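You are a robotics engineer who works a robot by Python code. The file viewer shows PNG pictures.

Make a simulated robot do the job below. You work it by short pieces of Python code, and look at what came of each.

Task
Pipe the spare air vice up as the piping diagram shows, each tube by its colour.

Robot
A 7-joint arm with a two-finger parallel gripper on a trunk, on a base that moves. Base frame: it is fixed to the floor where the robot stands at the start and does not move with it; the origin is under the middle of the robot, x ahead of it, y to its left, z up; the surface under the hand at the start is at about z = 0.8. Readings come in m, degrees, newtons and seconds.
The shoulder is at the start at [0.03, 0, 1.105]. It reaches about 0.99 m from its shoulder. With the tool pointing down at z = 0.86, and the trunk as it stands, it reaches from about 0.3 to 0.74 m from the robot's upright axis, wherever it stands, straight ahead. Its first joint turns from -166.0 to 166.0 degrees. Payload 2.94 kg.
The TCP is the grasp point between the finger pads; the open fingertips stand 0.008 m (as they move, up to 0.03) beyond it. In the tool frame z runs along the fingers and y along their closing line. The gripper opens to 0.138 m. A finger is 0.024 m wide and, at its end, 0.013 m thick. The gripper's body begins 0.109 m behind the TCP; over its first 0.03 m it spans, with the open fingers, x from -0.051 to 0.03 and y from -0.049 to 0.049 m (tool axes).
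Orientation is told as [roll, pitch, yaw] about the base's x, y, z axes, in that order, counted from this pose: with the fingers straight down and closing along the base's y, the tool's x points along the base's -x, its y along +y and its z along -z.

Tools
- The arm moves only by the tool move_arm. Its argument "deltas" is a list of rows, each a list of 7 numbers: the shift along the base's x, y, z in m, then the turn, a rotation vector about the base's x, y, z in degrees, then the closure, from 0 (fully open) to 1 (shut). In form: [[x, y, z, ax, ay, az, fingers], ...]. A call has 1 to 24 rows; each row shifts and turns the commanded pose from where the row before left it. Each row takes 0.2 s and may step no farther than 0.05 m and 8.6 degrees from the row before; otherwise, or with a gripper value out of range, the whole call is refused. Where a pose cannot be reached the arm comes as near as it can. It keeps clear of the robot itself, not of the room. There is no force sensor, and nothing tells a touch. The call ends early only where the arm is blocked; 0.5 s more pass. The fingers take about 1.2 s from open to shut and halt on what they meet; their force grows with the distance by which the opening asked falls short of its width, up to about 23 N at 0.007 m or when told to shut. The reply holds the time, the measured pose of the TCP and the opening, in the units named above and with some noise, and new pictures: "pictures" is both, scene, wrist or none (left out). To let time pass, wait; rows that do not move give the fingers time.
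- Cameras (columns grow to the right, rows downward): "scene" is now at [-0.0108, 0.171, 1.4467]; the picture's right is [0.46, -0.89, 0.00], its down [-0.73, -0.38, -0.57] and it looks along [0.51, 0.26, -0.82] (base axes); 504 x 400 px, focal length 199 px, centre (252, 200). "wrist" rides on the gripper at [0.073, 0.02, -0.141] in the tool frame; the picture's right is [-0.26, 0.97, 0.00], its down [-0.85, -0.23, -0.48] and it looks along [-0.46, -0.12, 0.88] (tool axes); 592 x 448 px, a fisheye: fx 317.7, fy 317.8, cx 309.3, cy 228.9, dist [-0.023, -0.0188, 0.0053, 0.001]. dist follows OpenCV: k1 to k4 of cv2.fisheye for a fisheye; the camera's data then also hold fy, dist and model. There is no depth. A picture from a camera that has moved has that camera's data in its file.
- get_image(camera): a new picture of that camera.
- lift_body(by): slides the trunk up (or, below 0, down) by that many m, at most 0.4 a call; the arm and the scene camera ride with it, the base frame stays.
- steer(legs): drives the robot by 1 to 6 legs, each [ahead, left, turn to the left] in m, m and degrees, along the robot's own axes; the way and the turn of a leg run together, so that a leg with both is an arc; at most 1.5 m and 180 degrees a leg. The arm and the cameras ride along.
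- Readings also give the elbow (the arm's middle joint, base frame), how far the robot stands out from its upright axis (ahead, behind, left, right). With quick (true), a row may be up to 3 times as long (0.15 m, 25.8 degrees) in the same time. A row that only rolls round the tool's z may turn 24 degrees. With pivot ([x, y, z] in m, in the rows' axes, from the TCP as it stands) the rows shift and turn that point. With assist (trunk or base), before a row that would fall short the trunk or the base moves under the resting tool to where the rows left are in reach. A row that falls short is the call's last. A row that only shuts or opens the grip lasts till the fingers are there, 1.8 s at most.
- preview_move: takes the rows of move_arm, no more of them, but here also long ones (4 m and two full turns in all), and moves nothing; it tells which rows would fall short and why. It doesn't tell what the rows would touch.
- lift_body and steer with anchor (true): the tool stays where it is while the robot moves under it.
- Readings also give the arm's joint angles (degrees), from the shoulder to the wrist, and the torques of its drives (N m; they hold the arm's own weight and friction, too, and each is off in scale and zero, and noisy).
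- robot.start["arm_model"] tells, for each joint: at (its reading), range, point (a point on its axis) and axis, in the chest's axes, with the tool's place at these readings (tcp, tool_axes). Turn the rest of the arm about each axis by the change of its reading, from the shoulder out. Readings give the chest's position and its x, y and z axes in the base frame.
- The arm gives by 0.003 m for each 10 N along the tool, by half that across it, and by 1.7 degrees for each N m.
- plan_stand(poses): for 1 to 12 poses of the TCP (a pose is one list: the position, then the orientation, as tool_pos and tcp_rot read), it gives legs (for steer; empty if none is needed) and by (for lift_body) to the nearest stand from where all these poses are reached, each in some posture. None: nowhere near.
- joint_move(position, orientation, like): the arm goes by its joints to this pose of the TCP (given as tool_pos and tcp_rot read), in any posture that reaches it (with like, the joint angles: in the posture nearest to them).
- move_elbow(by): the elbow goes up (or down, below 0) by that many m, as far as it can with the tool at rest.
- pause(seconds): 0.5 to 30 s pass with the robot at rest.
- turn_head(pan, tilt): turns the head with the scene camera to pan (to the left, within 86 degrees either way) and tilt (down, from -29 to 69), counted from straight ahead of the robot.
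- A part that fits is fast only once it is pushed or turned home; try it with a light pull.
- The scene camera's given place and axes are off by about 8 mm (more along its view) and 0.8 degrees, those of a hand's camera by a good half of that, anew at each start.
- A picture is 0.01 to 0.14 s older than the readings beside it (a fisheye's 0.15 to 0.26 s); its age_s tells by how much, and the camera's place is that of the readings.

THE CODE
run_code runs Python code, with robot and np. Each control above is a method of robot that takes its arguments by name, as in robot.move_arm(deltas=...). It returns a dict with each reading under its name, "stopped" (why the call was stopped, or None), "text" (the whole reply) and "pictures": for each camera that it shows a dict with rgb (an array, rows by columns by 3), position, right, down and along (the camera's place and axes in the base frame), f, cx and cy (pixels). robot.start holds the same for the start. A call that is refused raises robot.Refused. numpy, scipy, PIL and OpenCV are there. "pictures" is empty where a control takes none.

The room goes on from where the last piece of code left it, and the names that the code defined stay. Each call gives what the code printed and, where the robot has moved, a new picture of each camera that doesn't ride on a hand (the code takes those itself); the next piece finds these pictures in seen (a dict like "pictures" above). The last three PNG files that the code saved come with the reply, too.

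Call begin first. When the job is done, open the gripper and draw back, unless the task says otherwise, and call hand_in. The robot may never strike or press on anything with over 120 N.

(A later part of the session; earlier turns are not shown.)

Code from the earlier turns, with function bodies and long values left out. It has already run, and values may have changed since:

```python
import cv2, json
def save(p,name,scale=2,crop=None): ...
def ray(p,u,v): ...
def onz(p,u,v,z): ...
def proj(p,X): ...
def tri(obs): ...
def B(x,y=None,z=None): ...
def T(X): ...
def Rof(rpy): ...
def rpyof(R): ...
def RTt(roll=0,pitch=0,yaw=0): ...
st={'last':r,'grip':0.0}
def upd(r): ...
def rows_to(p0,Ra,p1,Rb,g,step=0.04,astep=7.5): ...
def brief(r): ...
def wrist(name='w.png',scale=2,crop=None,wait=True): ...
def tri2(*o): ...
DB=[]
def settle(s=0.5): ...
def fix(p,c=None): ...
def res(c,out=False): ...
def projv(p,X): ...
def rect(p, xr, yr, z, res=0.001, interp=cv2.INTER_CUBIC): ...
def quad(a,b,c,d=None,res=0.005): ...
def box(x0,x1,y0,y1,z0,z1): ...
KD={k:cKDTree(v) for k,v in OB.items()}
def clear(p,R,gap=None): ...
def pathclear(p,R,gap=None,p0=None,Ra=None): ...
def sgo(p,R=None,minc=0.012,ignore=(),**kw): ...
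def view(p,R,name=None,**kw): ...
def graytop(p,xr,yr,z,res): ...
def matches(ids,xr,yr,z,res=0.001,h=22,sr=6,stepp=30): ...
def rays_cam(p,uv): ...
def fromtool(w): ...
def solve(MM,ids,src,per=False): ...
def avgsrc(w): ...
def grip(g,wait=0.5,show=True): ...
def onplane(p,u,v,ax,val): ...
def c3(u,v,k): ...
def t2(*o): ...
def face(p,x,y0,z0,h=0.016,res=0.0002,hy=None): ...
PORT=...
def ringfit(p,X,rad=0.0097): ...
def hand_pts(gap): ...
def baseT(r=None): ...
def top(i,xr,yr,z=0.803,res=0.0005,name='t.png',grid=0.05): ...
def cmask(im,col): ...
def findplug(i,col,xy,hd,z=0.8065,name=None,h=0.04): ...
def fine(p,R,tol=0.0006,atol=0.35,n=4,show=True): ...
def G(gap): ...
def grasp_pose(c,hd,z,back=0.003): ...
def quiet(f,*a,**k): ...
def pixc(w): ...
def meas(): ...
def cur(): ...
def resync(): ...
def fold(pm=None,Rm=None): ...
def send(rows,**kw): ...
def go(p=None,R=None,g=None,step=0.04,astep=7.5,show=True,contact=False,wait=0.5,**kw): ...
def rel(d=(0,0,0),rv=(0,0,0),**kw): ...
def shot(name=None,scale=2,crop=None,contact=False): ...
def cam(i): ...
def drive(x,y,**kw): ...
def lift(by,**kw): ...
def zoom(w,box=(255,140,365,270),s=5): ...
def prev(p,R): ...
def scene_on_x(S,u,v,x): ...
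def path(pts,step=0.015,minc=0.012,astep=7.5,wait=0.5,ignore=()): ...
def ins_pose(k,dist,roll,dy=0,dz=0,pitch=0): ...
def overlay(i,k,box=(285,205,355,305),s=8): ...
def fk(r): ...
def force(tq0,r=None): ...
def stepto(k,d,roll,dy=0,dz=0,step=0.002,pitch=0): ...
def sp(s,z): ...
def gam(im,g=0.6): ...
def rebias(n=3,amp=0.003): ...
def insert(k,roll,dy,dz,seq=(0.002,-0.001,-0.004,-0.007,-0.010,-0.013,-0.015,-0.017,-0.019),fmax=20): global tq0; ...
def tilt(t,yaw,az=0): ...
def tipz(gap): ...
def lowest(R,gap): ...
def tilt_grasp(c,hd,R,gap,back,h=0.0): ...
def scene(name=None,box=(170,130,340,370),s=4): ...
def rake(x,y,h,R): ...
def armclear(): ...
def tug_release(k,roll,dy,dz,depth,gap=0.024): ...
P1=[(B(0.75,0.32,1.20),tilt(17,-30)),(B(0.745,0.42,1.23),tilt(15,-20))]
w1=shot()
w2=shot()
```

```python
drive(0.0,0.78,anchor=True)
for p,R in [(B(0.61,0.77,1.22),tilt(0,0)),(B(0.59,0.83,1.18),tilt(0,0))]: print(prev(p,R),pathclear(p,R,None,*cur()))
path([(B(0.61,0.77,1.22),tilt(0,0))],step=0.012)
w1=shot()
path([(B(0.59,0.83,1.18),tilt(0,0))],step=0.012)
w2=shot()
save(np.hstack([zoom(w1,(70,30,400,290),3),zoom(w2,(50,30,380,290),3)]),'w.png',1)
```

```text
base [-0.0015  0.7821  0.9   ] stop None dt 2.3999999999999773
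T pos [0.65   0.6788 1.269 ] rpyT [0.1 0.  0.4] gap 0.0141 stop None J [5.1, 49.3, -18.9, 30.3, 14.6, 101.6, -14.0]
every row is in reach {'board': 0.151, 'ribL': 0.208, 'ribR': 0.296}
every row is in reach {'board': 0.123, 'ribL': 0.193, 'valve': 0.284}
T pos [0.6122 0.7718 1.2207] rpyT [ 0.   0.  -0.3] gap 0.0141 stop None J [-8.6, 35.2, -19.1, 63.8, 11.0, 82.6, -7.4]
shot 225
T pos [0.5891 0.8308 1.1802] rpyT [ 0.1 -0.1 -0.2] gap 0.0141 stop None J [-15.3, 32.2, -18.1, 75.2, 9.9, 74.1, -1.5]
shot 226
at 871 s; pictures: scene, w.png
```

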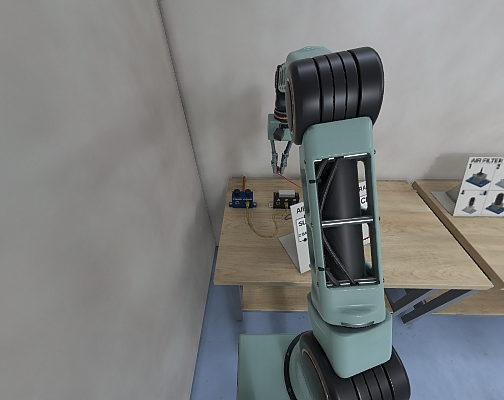

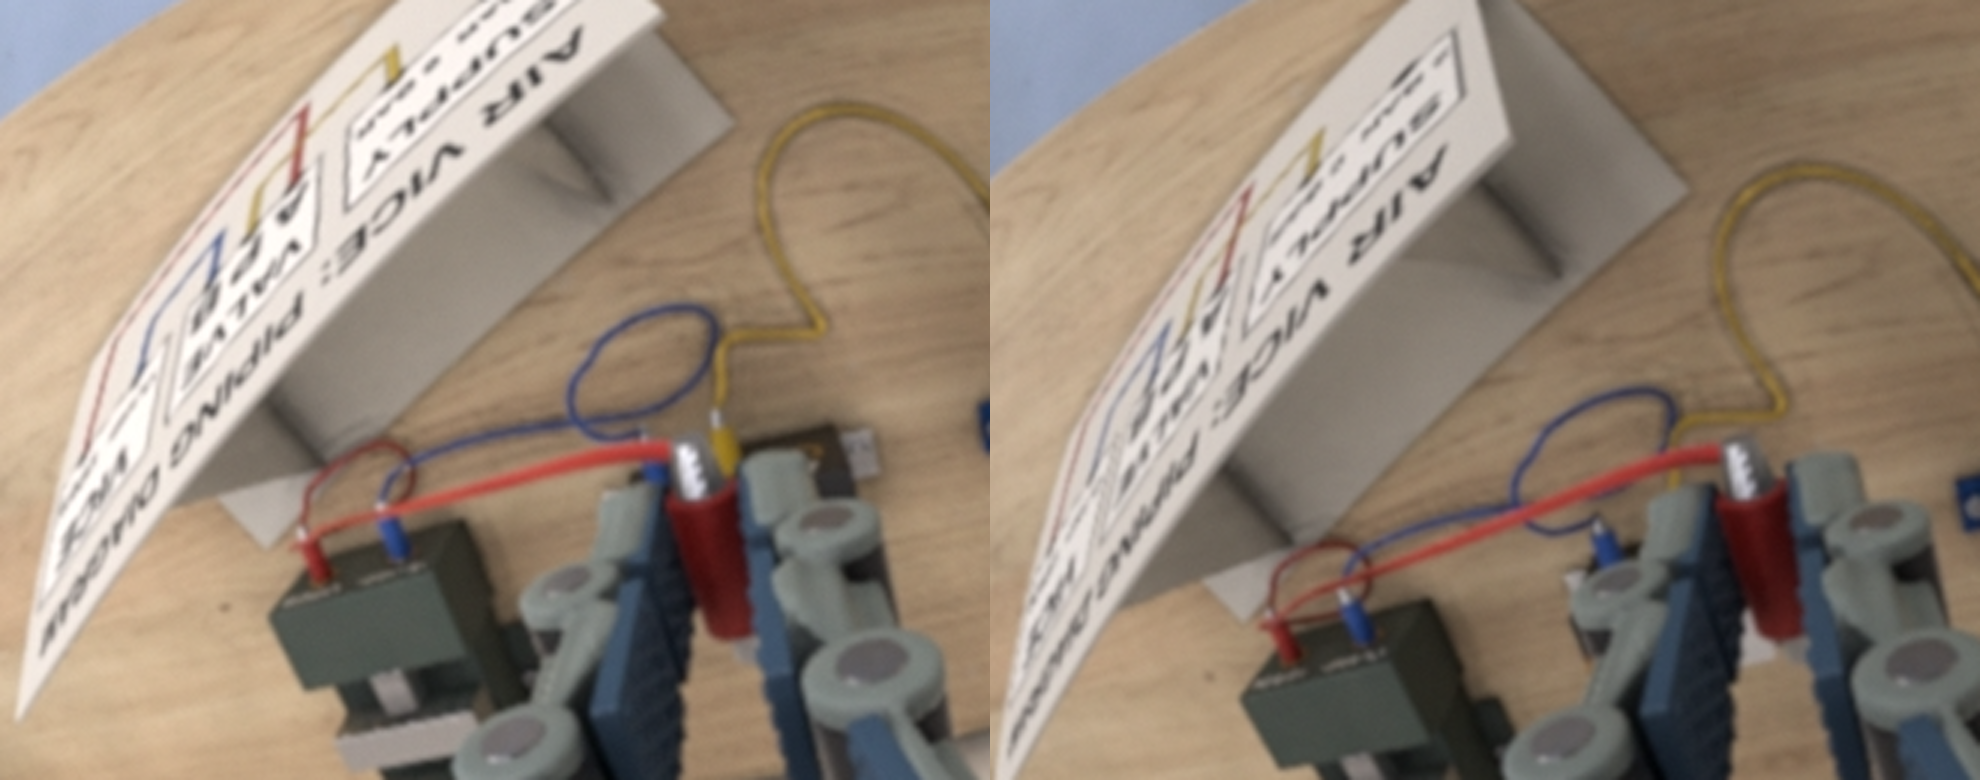

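```python
w0=DB[-1]
path([(B(0.61,0.80,1.12),tilt(0,0)),(B(0.63,0.79,1.04),tilt(0,0))],step=0.015)
w1=shot('w.png')
save(np.hstack([gam(zoom(w0,(115,190,205,270),9),0.8),zoom(w1,(60,170,200,294),6)[:720]]),'z.png',1)
```

```text
T pos [0.6299 0.7886 1.0408] rpyT [0.  0.  0.4] gap 0.0141 stop None J [-8.9, 46.1, -15.5, 74.8, 12.7, 60.8, -7.5]
shot 227
at 874 s; pictures: scene, w.png, z.png
```

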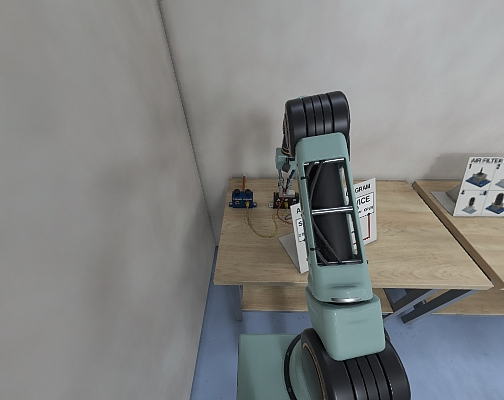

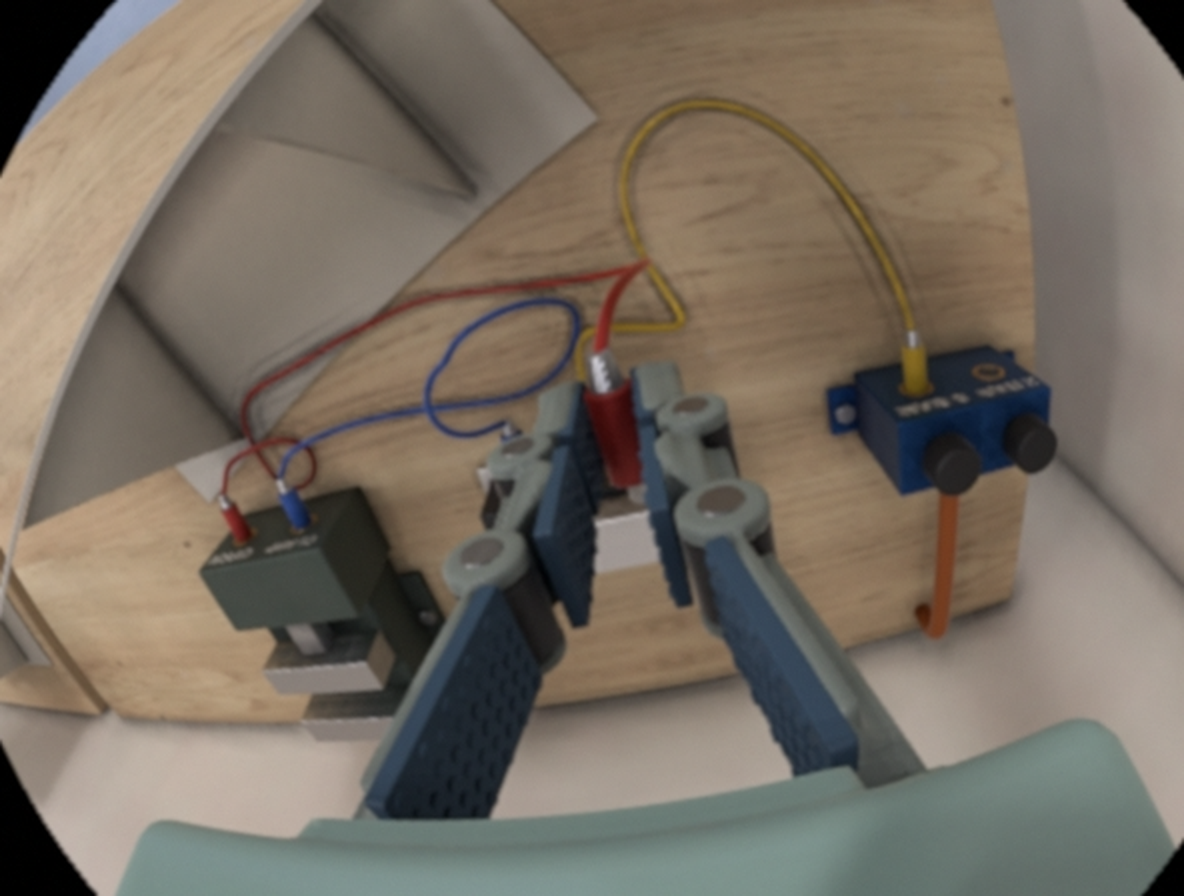

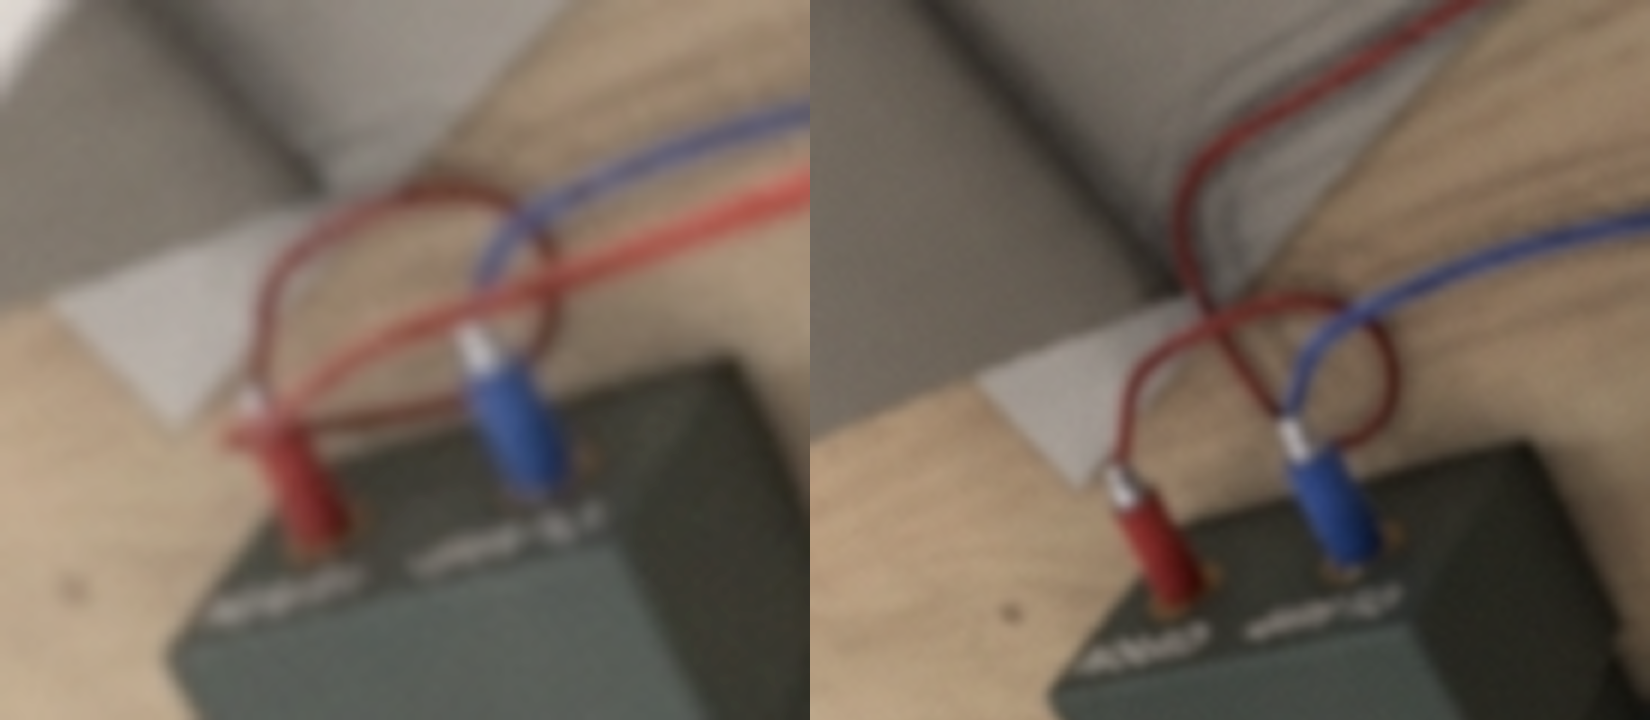

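```python
p,R=ins_pose('A',0.02,0)
print(T(p))
path([(B(0.64,0.80,0.96),R),(B(0.655,0.795,0.90),R),(p+B(-0.005,0,0.01),R),(p,R)],step=0.012,minc=0.005)
rebias(3)
w=shot('w.png')
save(overlay(-1,'A',(275,195,365,315),8),'o.png',1)
```

```text
[0.6793 0.7903 0.8674]
T pos [0.6779 0.7915 0.8681] rpyT [0.  0.  0.4] gap 0.0141 stop None J [-6.3, 69.9, -13.8, 57.9, 16.1, 53.8, -7.5]
bias mm [-0.47  0.69  0.45] sd [0.81 0.73 0.79] deg [ 0.01 -0.01  0.28]
shot 228
tip-port mm [-20.7   1.2   0.4]
at 884 s; pictures: scene, w.png, o.png
```

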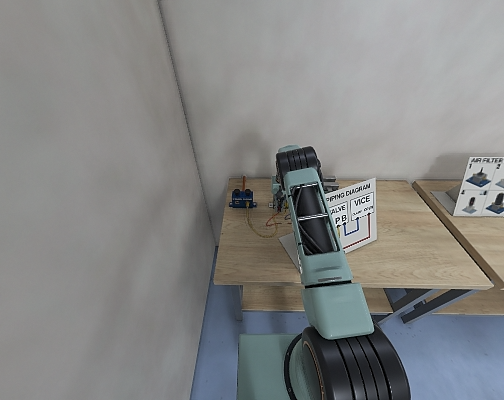

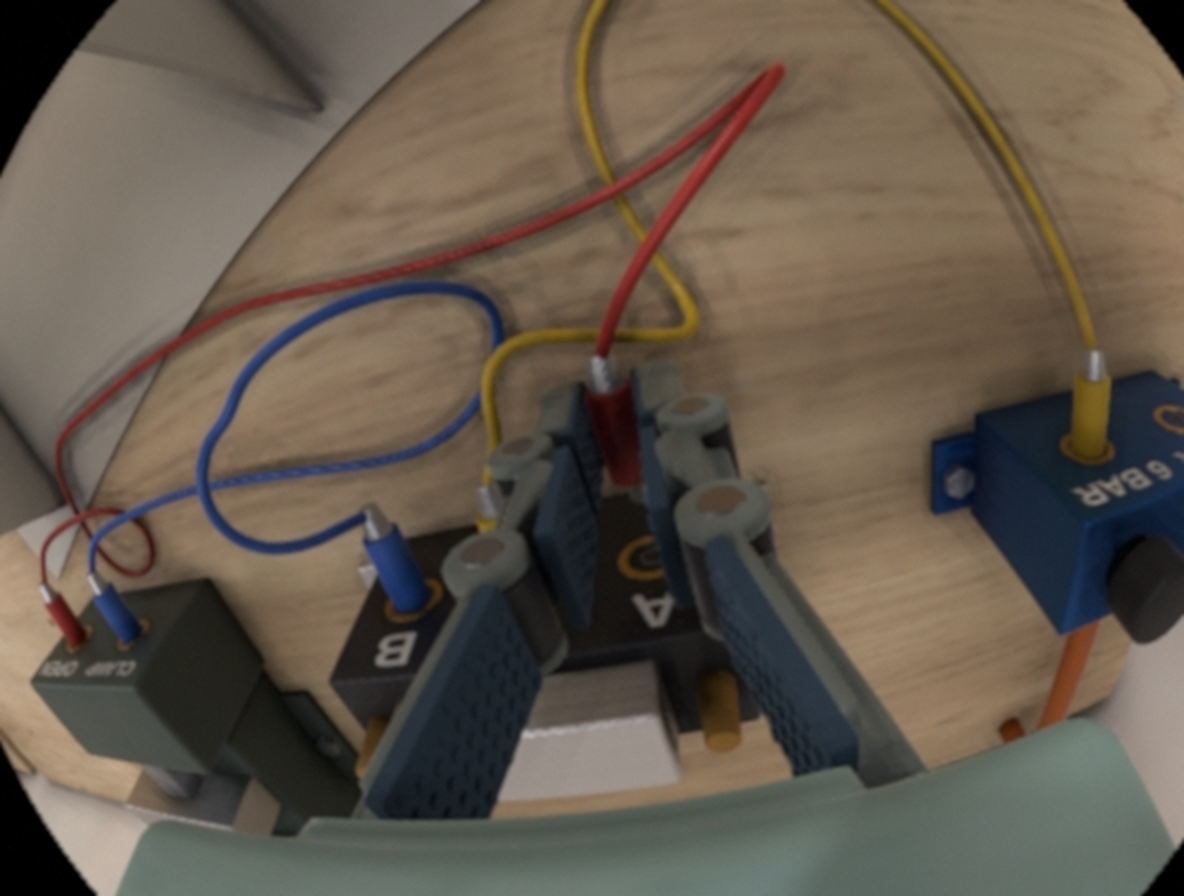

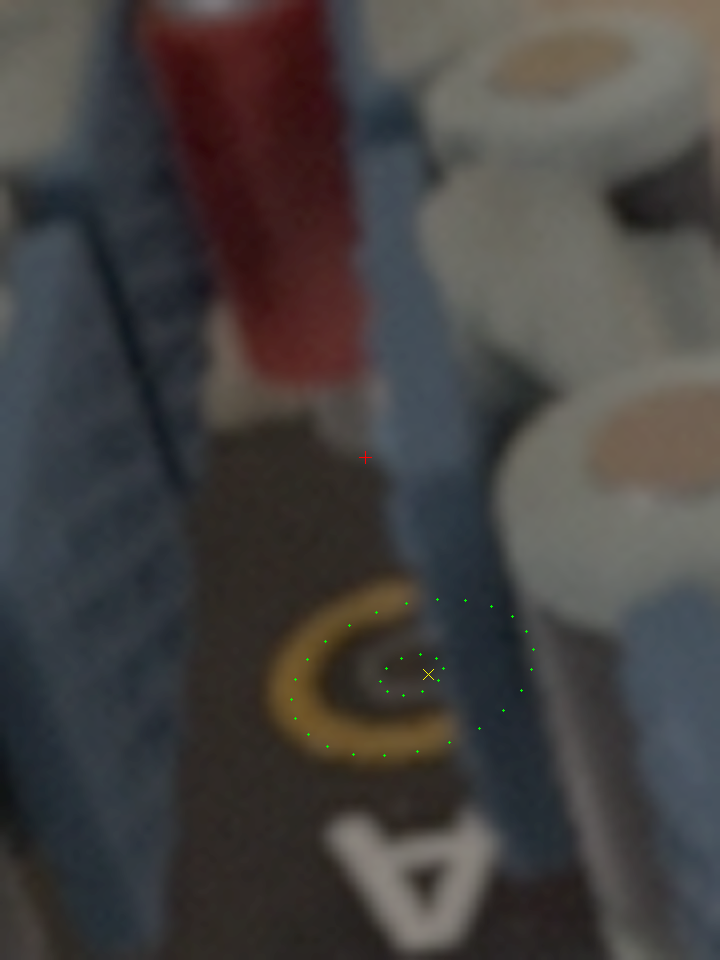

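```python
p,R=ins_pose('A',0.006,0)
go(p,R,step=0.005)
rebias(3)
go(p,R,step=0.005)
w=shot()
o1=overlay(-1,'A',(275,195,365,315),8)
w=shot()
o2=overlay(-1,'A',(275,195,365,315),8)
save(np.hstack([o1,o2]),'o.png',1)
```

```text
T pos [0.6935 0.79   0.8686] rpyT [ 0.   0.1 -0.3] gap 0.0141 stop None J [-5.5, 73.1, -14.0, 50.9, 15.9, 57.5, -6.1]
bias mm [ 0.47 -1.4  -0.2 ] sd [0.58 0.51 0.69] deg [ 0.    0.03 -0.23]
T pos [0.6947 0.7895 0.8677] rpyT [ 0.   0.1 -0.3] gap 0.0141 stop None J [-5.4, 73.2, -13.9, 50.9, 15.8, 57.4, -6.1]
shot 229
tip-port mm [-5.8 -0.4  0. ]
shot 230
tip-port mm [-5.7 -0.6  0. ]
at 894 s; pictures: scene, o.png
```

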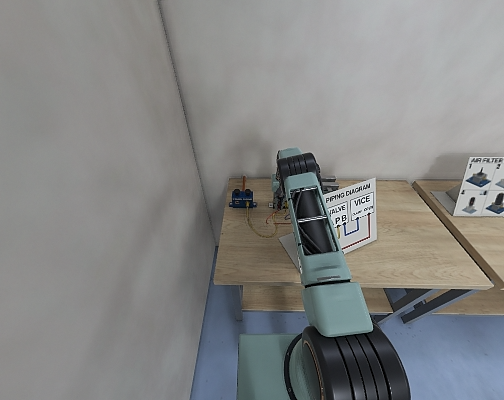

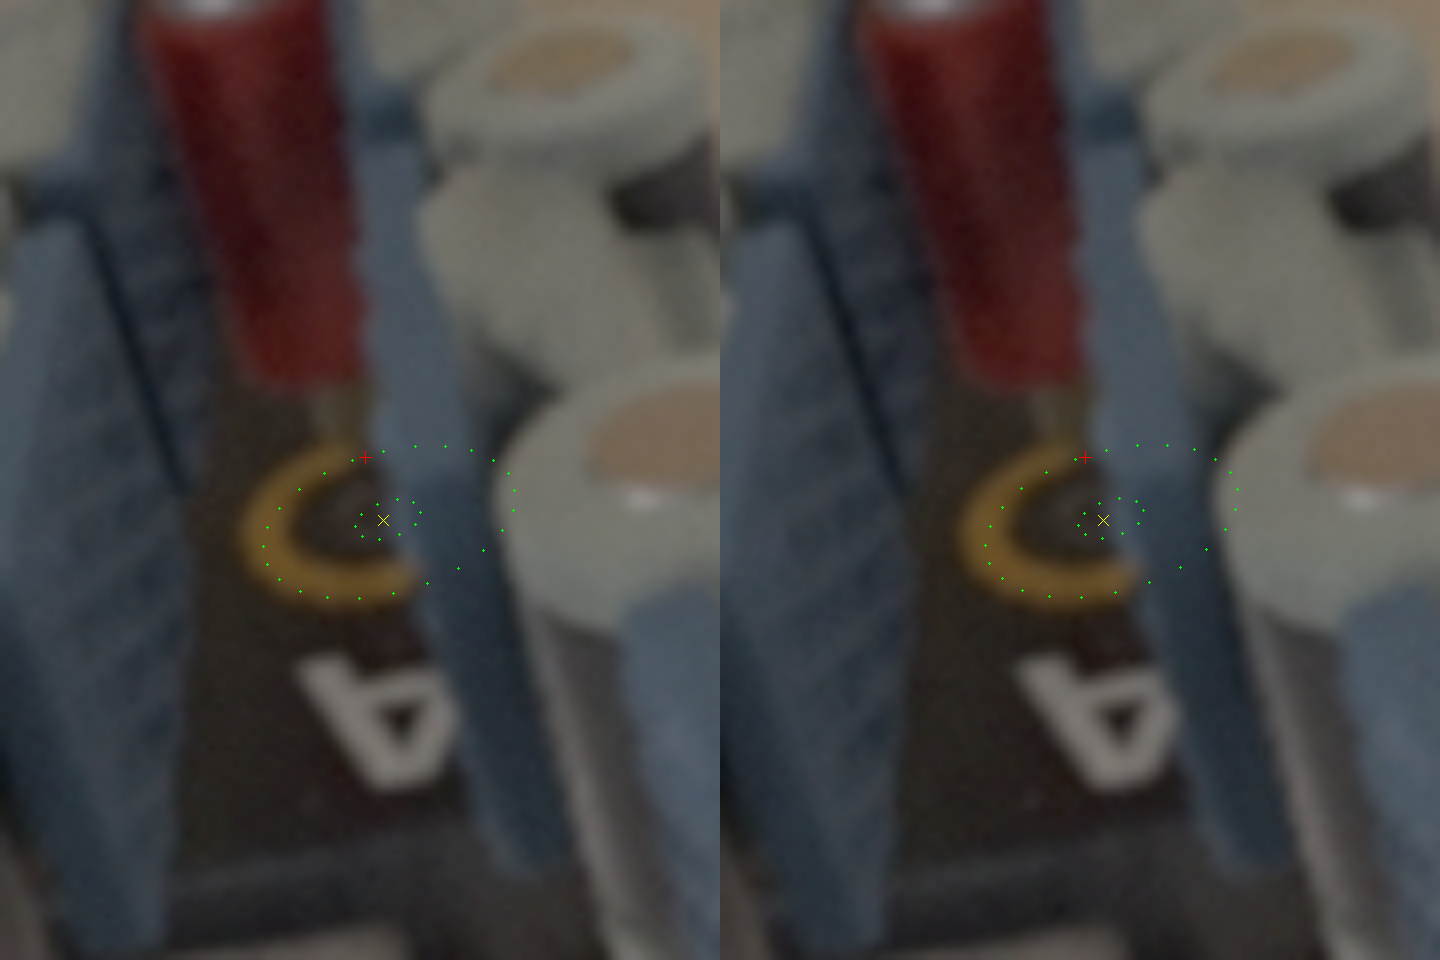

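```python
log=insert('A',0,0.0,0.0)
```

```text
cmd -2.0  tip [-2.5  0.3 -1. ] F [-0.   0.6  3.1] gap 0.0141
cmd 1.0  tip [ 0.7 -0.6 -0.6] F [ 0.7  1.2 -1.1] gap 0.0141
cmd 4.0  tip [ 2.4  0.8 -0.2] F [ 4.1  2.3 -3.1] gap 0.0141
cmd 7.0  tip [ 3.2 -0.1 -0.3] F [ 7.4  1.2 -1.9] gap 0.0141
cmd 10.0  tip [ 4.  -0.4 -0.6] F [10.6  1.2 -1.9] gap 0.0141
cmd 13.0  tip [ 6.  -0.  -0.7] F [14.9  1.3 -3.2] gap 0.0141
cmd 15.0  tip [8.7 0.9 0.3] F [11.7  1.5 -1.4] gap 0.0141
cmd 17.0  tip [ 9.3  0.2 -0.6] F [12.6  1.4 -2.1] gap 0.0141
cmd 19.0  tip [ 9.1 -0.  -0.7] F [16.4  1.4 -3.3] gap 0.0141
at 904 s; pictures: scene, a.png
```

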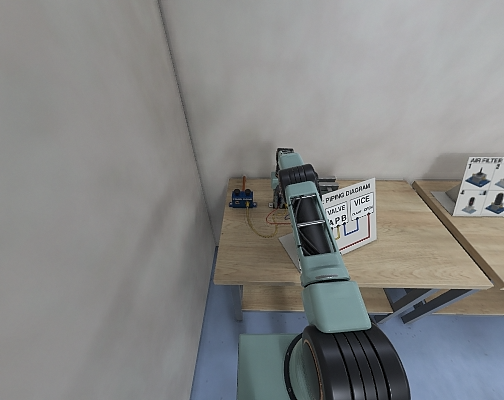

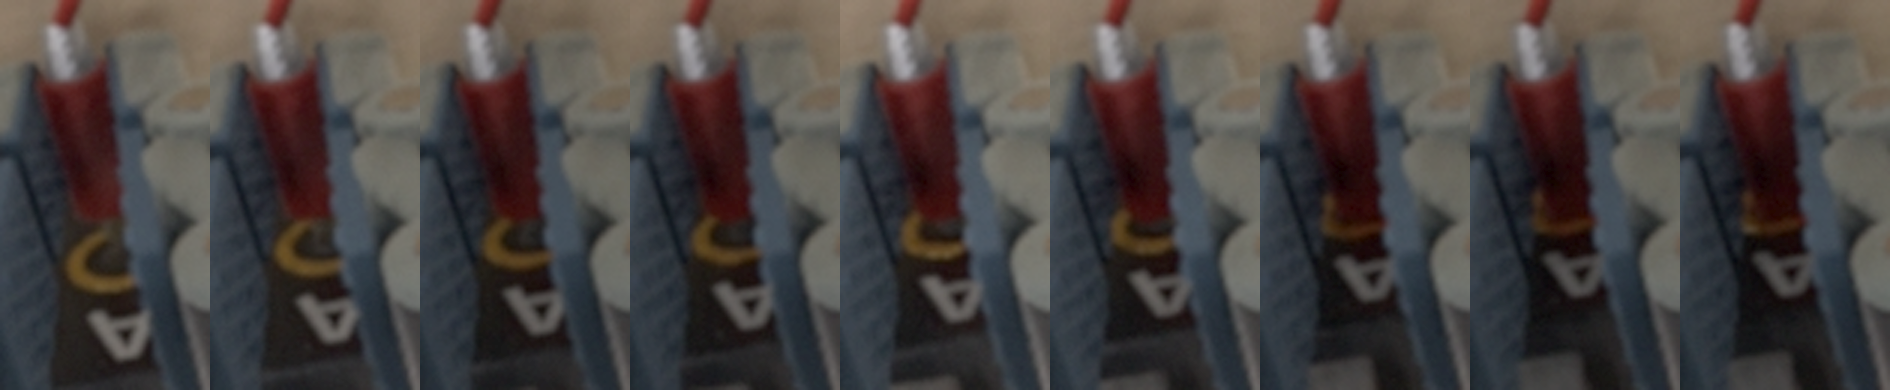

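```python
ok=tug_release('A',0,0.0,0.0,0.009)
print(ok)
w=shot('w.png')
```

```text
cmd 10.0  tip [ 9.6 -0.4 -0.6] F [-1.   2.7  2.3] gap 0.0141
cmd 6.5  tip [ 9.8  0.1 -0.8] F [-8.7  1.1  3.6] gap 0.0141
cmd 17.0  tip [ 9.4  0.1 -0.9] F [14.7  2.3 -2.7] gap 0.0141
cmd 10.0  tip [ 9.1  0.2 -0.2] F [2.4 0.7 0.3] gap 0.0141
grip 0.8260869565217391 gap 0.0237
T pos [0.6943 0.7918 0.9074] rpyT [0.  0.2 0.2] gap 0.0237 stop None J [-5.6, 69.2, -13.8, 51.9, 14.8, 60.4, -6.0]
True
shot 244
at 913 s; pictures: scene, w.png
```

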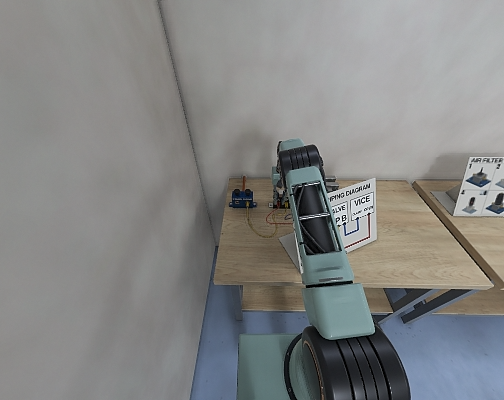

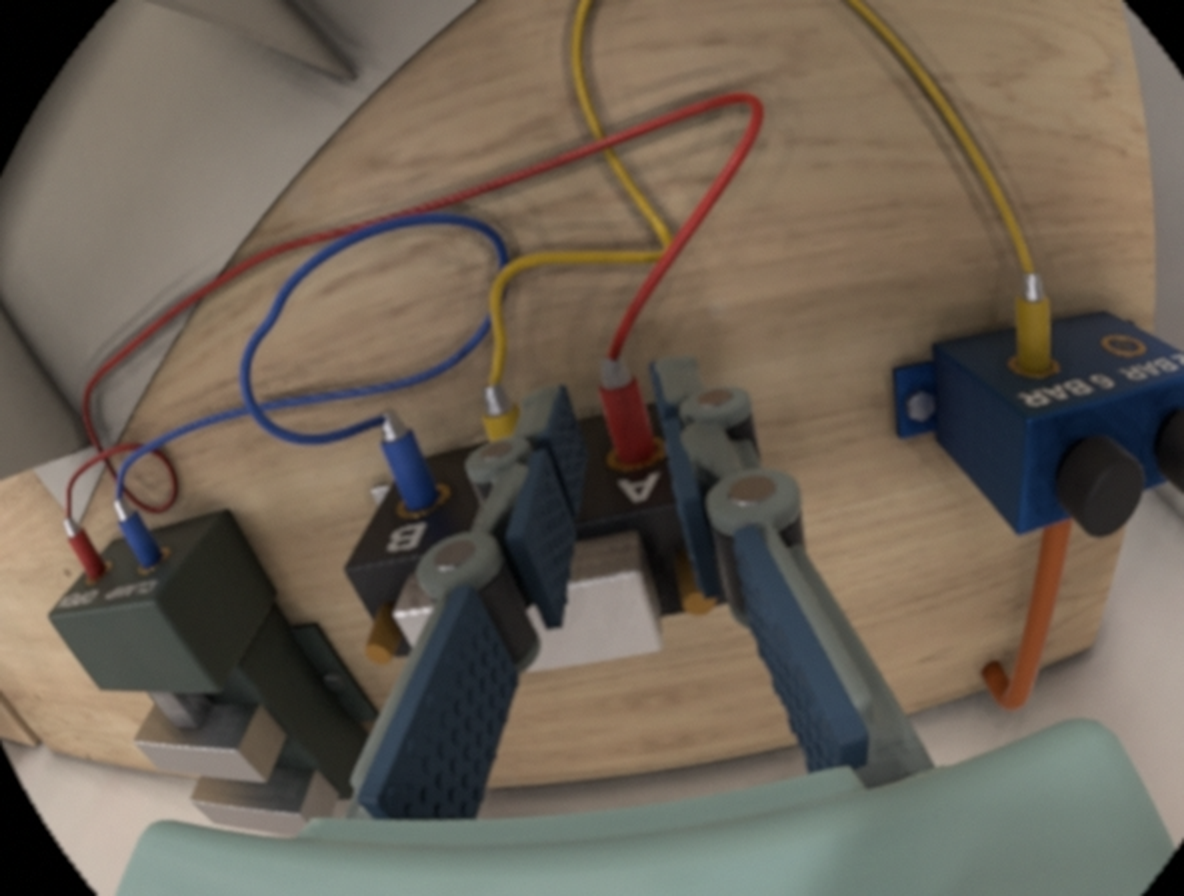

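```python
print(KD['plP'])
path([(B(0.69,0.77,0.94),RTt(0,0,0))],step=0.015,minc=0.005)
grip(G(0.11))
path([(B(0.71,0.73,0.925),RTt(0,0,0))],step=0.015,minc=0.005)
rebias(2)
w=shot('w.png')
a=top(-1,(0.67,0.745),(0.68,0.815),z=0.8444,res=0.0001,name='t.png',grid=0.005)
```

```text
<scipy.spatial._ckdtree.cKDTree object at 0x7fe7aa2b58c0>
T pos [0.6883 0.7719 0.9401] rpyT [-0.1  0.3  0.1] gap 0.0237 stop None J [-4.3, 65.0, -13.9, 55.0, 14.3, 61.7, -7.9]
grip 0.2028985507246377 gap 0.11
T pos [0.7103 0.7301 0.9249] rpyT [-0.1  0.2  0.1] gap 0.11 stop None J [0.5, 71.6, -13.6, 43.8, 14.1, 66.0, -9.9]
bias mm [-0.07  0.61 -0.14] sd [0.93 0.51 0.68] deg [0.02 0.16 0.23]
shot 245
at 922 s; pictures: scene, w.png, t.png
```

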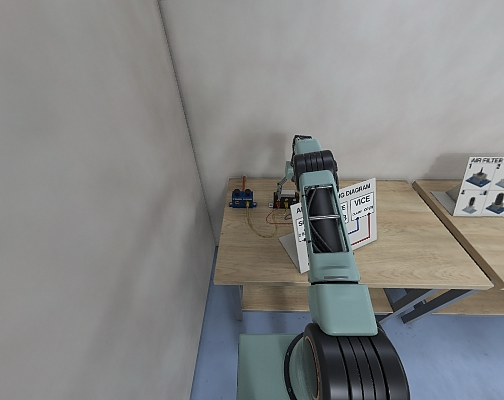

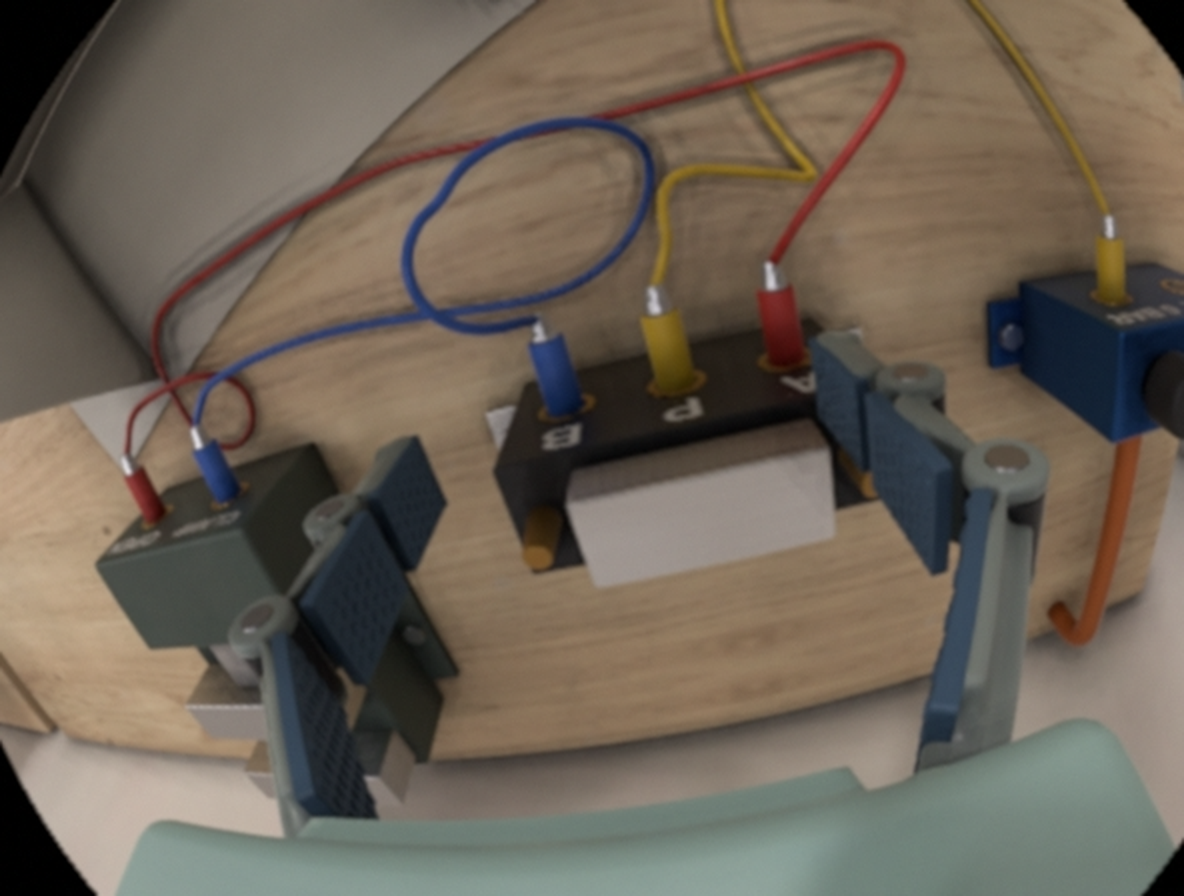

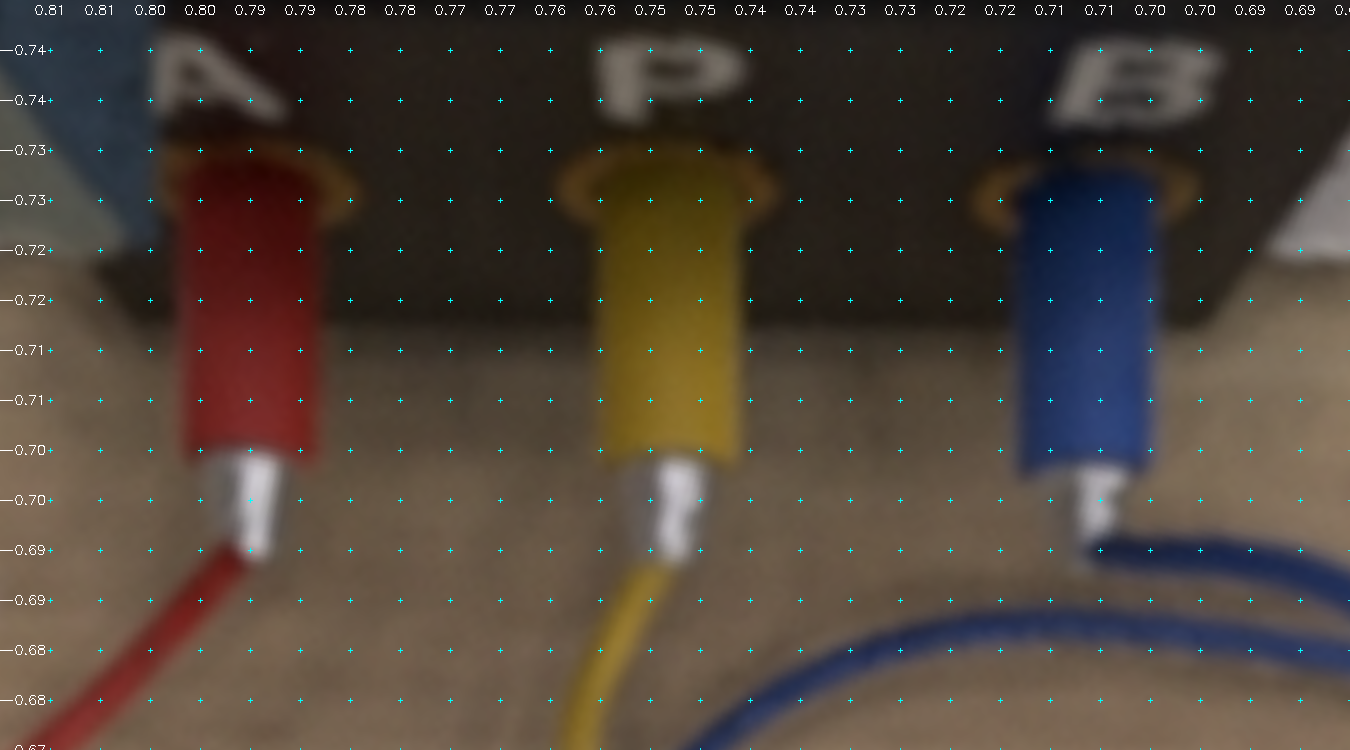

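```python
def look(k,x=0.725,z=0.925,dy=-0.018,n=2):
    p=B(x,PORT[k][1]+dy,z);R=RTt(0,0,0)
    path([(p,R)],step=0.015,minc=0.005)
    ims=[]
    for j in range(n):
        w=quiet(shot)
        im,_=rect(cam(len(DB)-1),(0.678,0.738),(PORT[k][1]-0.018,PORT[k][1]+0.018),0.8444,0.00008)
        ims.append(im.astype(float))
    im=gam(np.mean(ims,0).astype(np.uint8),0.7).copy()
    for x_ in np.arange(0.68,0.738,0.005):
        r_=int(round((0.738-x_)/0.00008));cv2.line(im,(0,r_),(25,r_),(255,255,255),1);cv2.putText(im,f'{x_:.3f}',(28,r_+4),0,0.45,(255,255,255),1)
    cv2.putText(im,k,(380,30),0,0.8,(255,255,255),2)
    return im
LK={}
for k in ('B','P','A'): LK[k]=look(k)
save(np.hstack([LK[k] for k in ('A','P','B')]),'t.png',1)
```

```text
Traceback (most recent call last):
  File "code123", line 15, in <module>
    for k in ('B','P','A'): LK[k]=look(k)
                                  ~~~~^^^
  File "code123", line 3, in look
    path([(p,R)],step=0.015,minc=0.005)
    ~~~~^^^^^^^^^^^^^^^^^^^^^^^^^^^^^^^
  File "code38", line 6, in path
    if any(v<minc and k not in ignore for k,v in c.items()): raise Exception(f'too close {T(p)} {c}')
                                                             ^^^^^^^^^^^^^^^^^^^^^^^^^^^^^^^^^^^^^^^^
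Exception: too close [0.725  0.6871 0.925 ] {'valve': 0.002, 'plP': 0.053, 'vice': 0.057}
at 922 s; pictures: none, as the robot has not moved
```

```python
for k in ('B','P','A'): print(pathclear(B(0.705,PORT[k][1]-0.018,0.935),RTt(0,0,0),None,*cur()))
LK={}
for k in ('B','P','A'): LK[k]=look(k,0.705,0.935)
save(np.hstack([LK[k] for k in ('A','P','B')]),'t.png',1)
```

```text
{'valve': 0.014, 'plB': 0.06, 'plP': 0.06}
{'valve': 0.014, 'plB': 0.06, 'plP': 0.064}
{'valve': 0.014, 'plB': 0.058, 'plP': 0.064}
T pos [0.7053 0.6847 0.9349] rpyT [-0.1 -0.3 -0.2] gap 0.11 stop None J [4.2, 69.9, -13.4, 45.5, 13.9, 65.4, -13.4]
T pos [0.7077 0.7288 0.9333] rpyT [-0.1 -0.3 -0.3] gap 0.11 stop None J [0.5, 69.1, -13.2, 47.1, 13.7, 64.6, -9.9]
T pos [0.7058 0.7707 0.9339] rpyT [0.  0.1 0.2] gap 0.11 stop None J [-4.1, 69.1, -15.5, 47.4, 15.9, 65.4, -7.6]
at 927 s; pictures: scene, t.png
```

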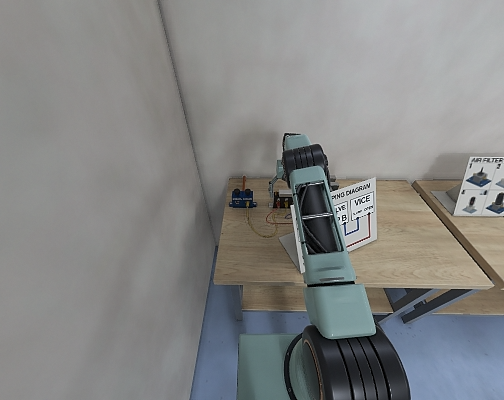

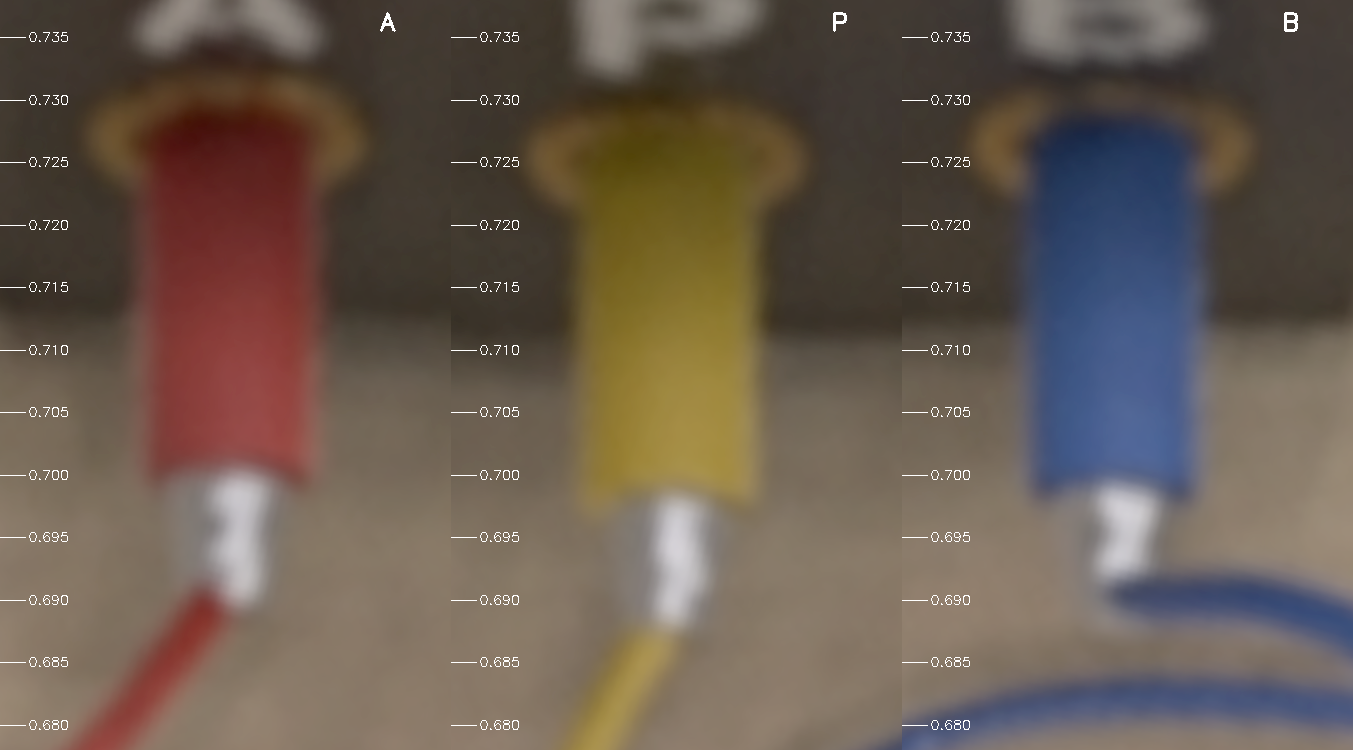

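```python
for x,z in ((0.705,0.935),(0.695,0.945),(0.69,0.96)): print(pathclear(B(x,PORT['6'][1]-0.018,z),RTt(0,0,0),None,*cur()),prev(B(x,PORT['6'][1]-0.018,z),RTt(0,0,0)))
print(armclear())
```

```text
{'valve': 0.023, 'supply': 0.023, 'plB': 0.063} every row is in reach
{'valve': 0.023, 'supply': 0.031, 'plB': 0.063} every row is in reach
{'valve': 0.023, 'supply': 0.039, 'plB': 0.063} every row is in reach
0.198
at 927 s; pictures: scene
```

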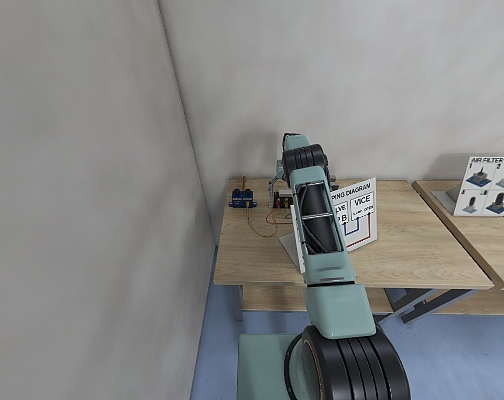

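```python
LK['6']=look('6',0.70,0.938)
save(np.hstack([LK[k] for k in ('6','A','P','B')]),'t.png',1)
save(DB[-1],'w.png',2)
path([(B(0.68,0.74,0.99),RTt(0,0,0))],step=0.025)
for roll in (0,-10,-18,-30):
  for y in (0.52,0.55,0.58):
    for x,z in ((0.70,0.95),(0.72,0.97),(0.74,1.0)):
        p=B(x,y,z);R=RTt(roll,0,0)
        print(roll,x,y,z,pathclear(p,R,None,p,R))
```

```text
T pos [0.6998 0.9325 0.9388] rpyT [0.  0.1 0.2] gap 0.11 stop None J [-16.7, 71.4, -14.8, 41.6, 15.1, 68.5, 7.0]
T pos [0.6801 0.7406 0.991 ] rpyT [ 0.1 -0.2 -0. ] gap 0.11 stop None J [-2.1, 58.6, -14.3, 58.7, 13.7, 64.0, -10.4]
0 0.7 0.52 0.95 {'board': 0.012, 'vice': 0.053, 'ribR': 0.059}
0 0.72 0.52 0.97 {'board': 0.038, 'vice': 0.063, 'ribR': 0.081}
0 0.74 0.52 1.0 {'vice': 0.066, 'board': 0.073, 'ribR': 0.107}
0 0.7 0.55 0.95 {'board': 0.018, 'vice': 0.053, 'ribR': 0.055}
0 0.72 0.55 0.97 {'board': 0.045, 'vice': 0.063, 'ribR': 0.079}
0 0.74 0.55 1.0 {'vice': 0.066, 'board': 0.08, 'valve': 0.1}
0 0.7 0.58 0.95 {'board': 0.027, 'valve': 0.051, 'vice': 0.053}
0 0.72 0.58 0.97 {'board': 0.054, 'valve': 0.059, 'vice': 0.063}
0 0.74 0.58 1.0 {'vice': 0.066, 'valve': 0.084, 'board': 0.088}
-10 0.7 0.52 0.95 {'board': 0.013, 'vice': 0.044, 'ribR': 0.061}
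-10 0.72 0.52 0.97 {'board': 0.04, 'vice': 0.058, 'ribR': 0.084}
-10 0.74 0.52 1.0 {'vice': 0.058, 'board': 0.074, 'ribR': 0.11}
-10 0.7 0.55 0.95 {'board': 0.022, 'vice': 0.057, 'ribR': 0.057}
-10 0.72 0.55 0.97 {'board': 0.049, 'vice': 0.068, 'valve': 0.076}
-10 0.74 0.55 1.0 {'vice': 0.068, 'board': 0.082, 'valve': 0.094}
-10 0.7 0.58 0.95 {'board': 0.032, 'valve': 0.049, 'vice': 0.063}
-10 0.72 0.58 0.97 {'valve': 0.053, 'board': 0.058, 'vice': 0.068}
-10 0.74 0.58 1.0 {'vice': 0.074, 'valve': 0.076, 'board': 0.091}
-18 0.7 0.52 0.95 {'board': 0.014, 'vice': 0.037, 'ribR': 0.062}
-18 0.72 0.52 0.97 {'board': 0.04, 'vice': 0.05, 'plCLAMP': 0.085}
-18 0.74 0.52 1.0 {'vice': 0.052, 'board': 0.074, 'ribR': 0.111}
-18 0.7 0.55 0.95 {'board': 0.025, 'vice': 0.049, 'ribR': 0.059}
-18 0.72 0.55 0.97 {'board': 0.05, 'vice': 0.06, 'valve': 0.071}
-18 0.74 0.55 1.0 {'vice': 0.061, 'board': 0.083, 'valve': 0.091}
-18 0.7 0.58 0.95 {'board': 0.037, 'valve': 0.045, 'ribR': 0.069}
-18 0.72 0.58 0.97 {'valve': 0.051, 'board': 0.061, 'vice': 0.073}
-18 0.74 0.58 1.0 {'valve': 0.071, 'vice': 0.081, 'board': 0.093}
-30 0.7 0.52 0.95 {'board': 0.02, 'vice': 0.028, 'plCLAMP': 0.054}
-30 0.72 0.52 0.97 {'vice': 0.039, 'board': 0.042, 'plCLAMP': 0.073}
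-30 0.74 0.52 1.0 {'vice': 0.046, 'board': 0.072, 'plCLAMP': 0.102}
-30 0.7 0.55 0.95 {'board': 0.033, 'vice': 0.038, 'valve': 0.063}
-30 0.72 0.55 0.97 {'vice': 0.047, 'board': 0.054, 'valve': 0.067}
-30 0.74 0.55 1.0 {'vice': 0.052, 'board': 0.082, 'valve': 0.084}
-30 0.7 0.58 0.95 {'valve': 0.042, 'board': 0.045, 'vice': 0.061}
-30 0.72 0.58 0.97 {'valve': 0.043, 'board': 0.066, 'vice': 0.067}
-30 0.74 0.58 1.0 {'valve': 0.065, 'vice': 0.071, 'board': 0.093}
at 933 s; pictures: scene, t.png, w.png
```

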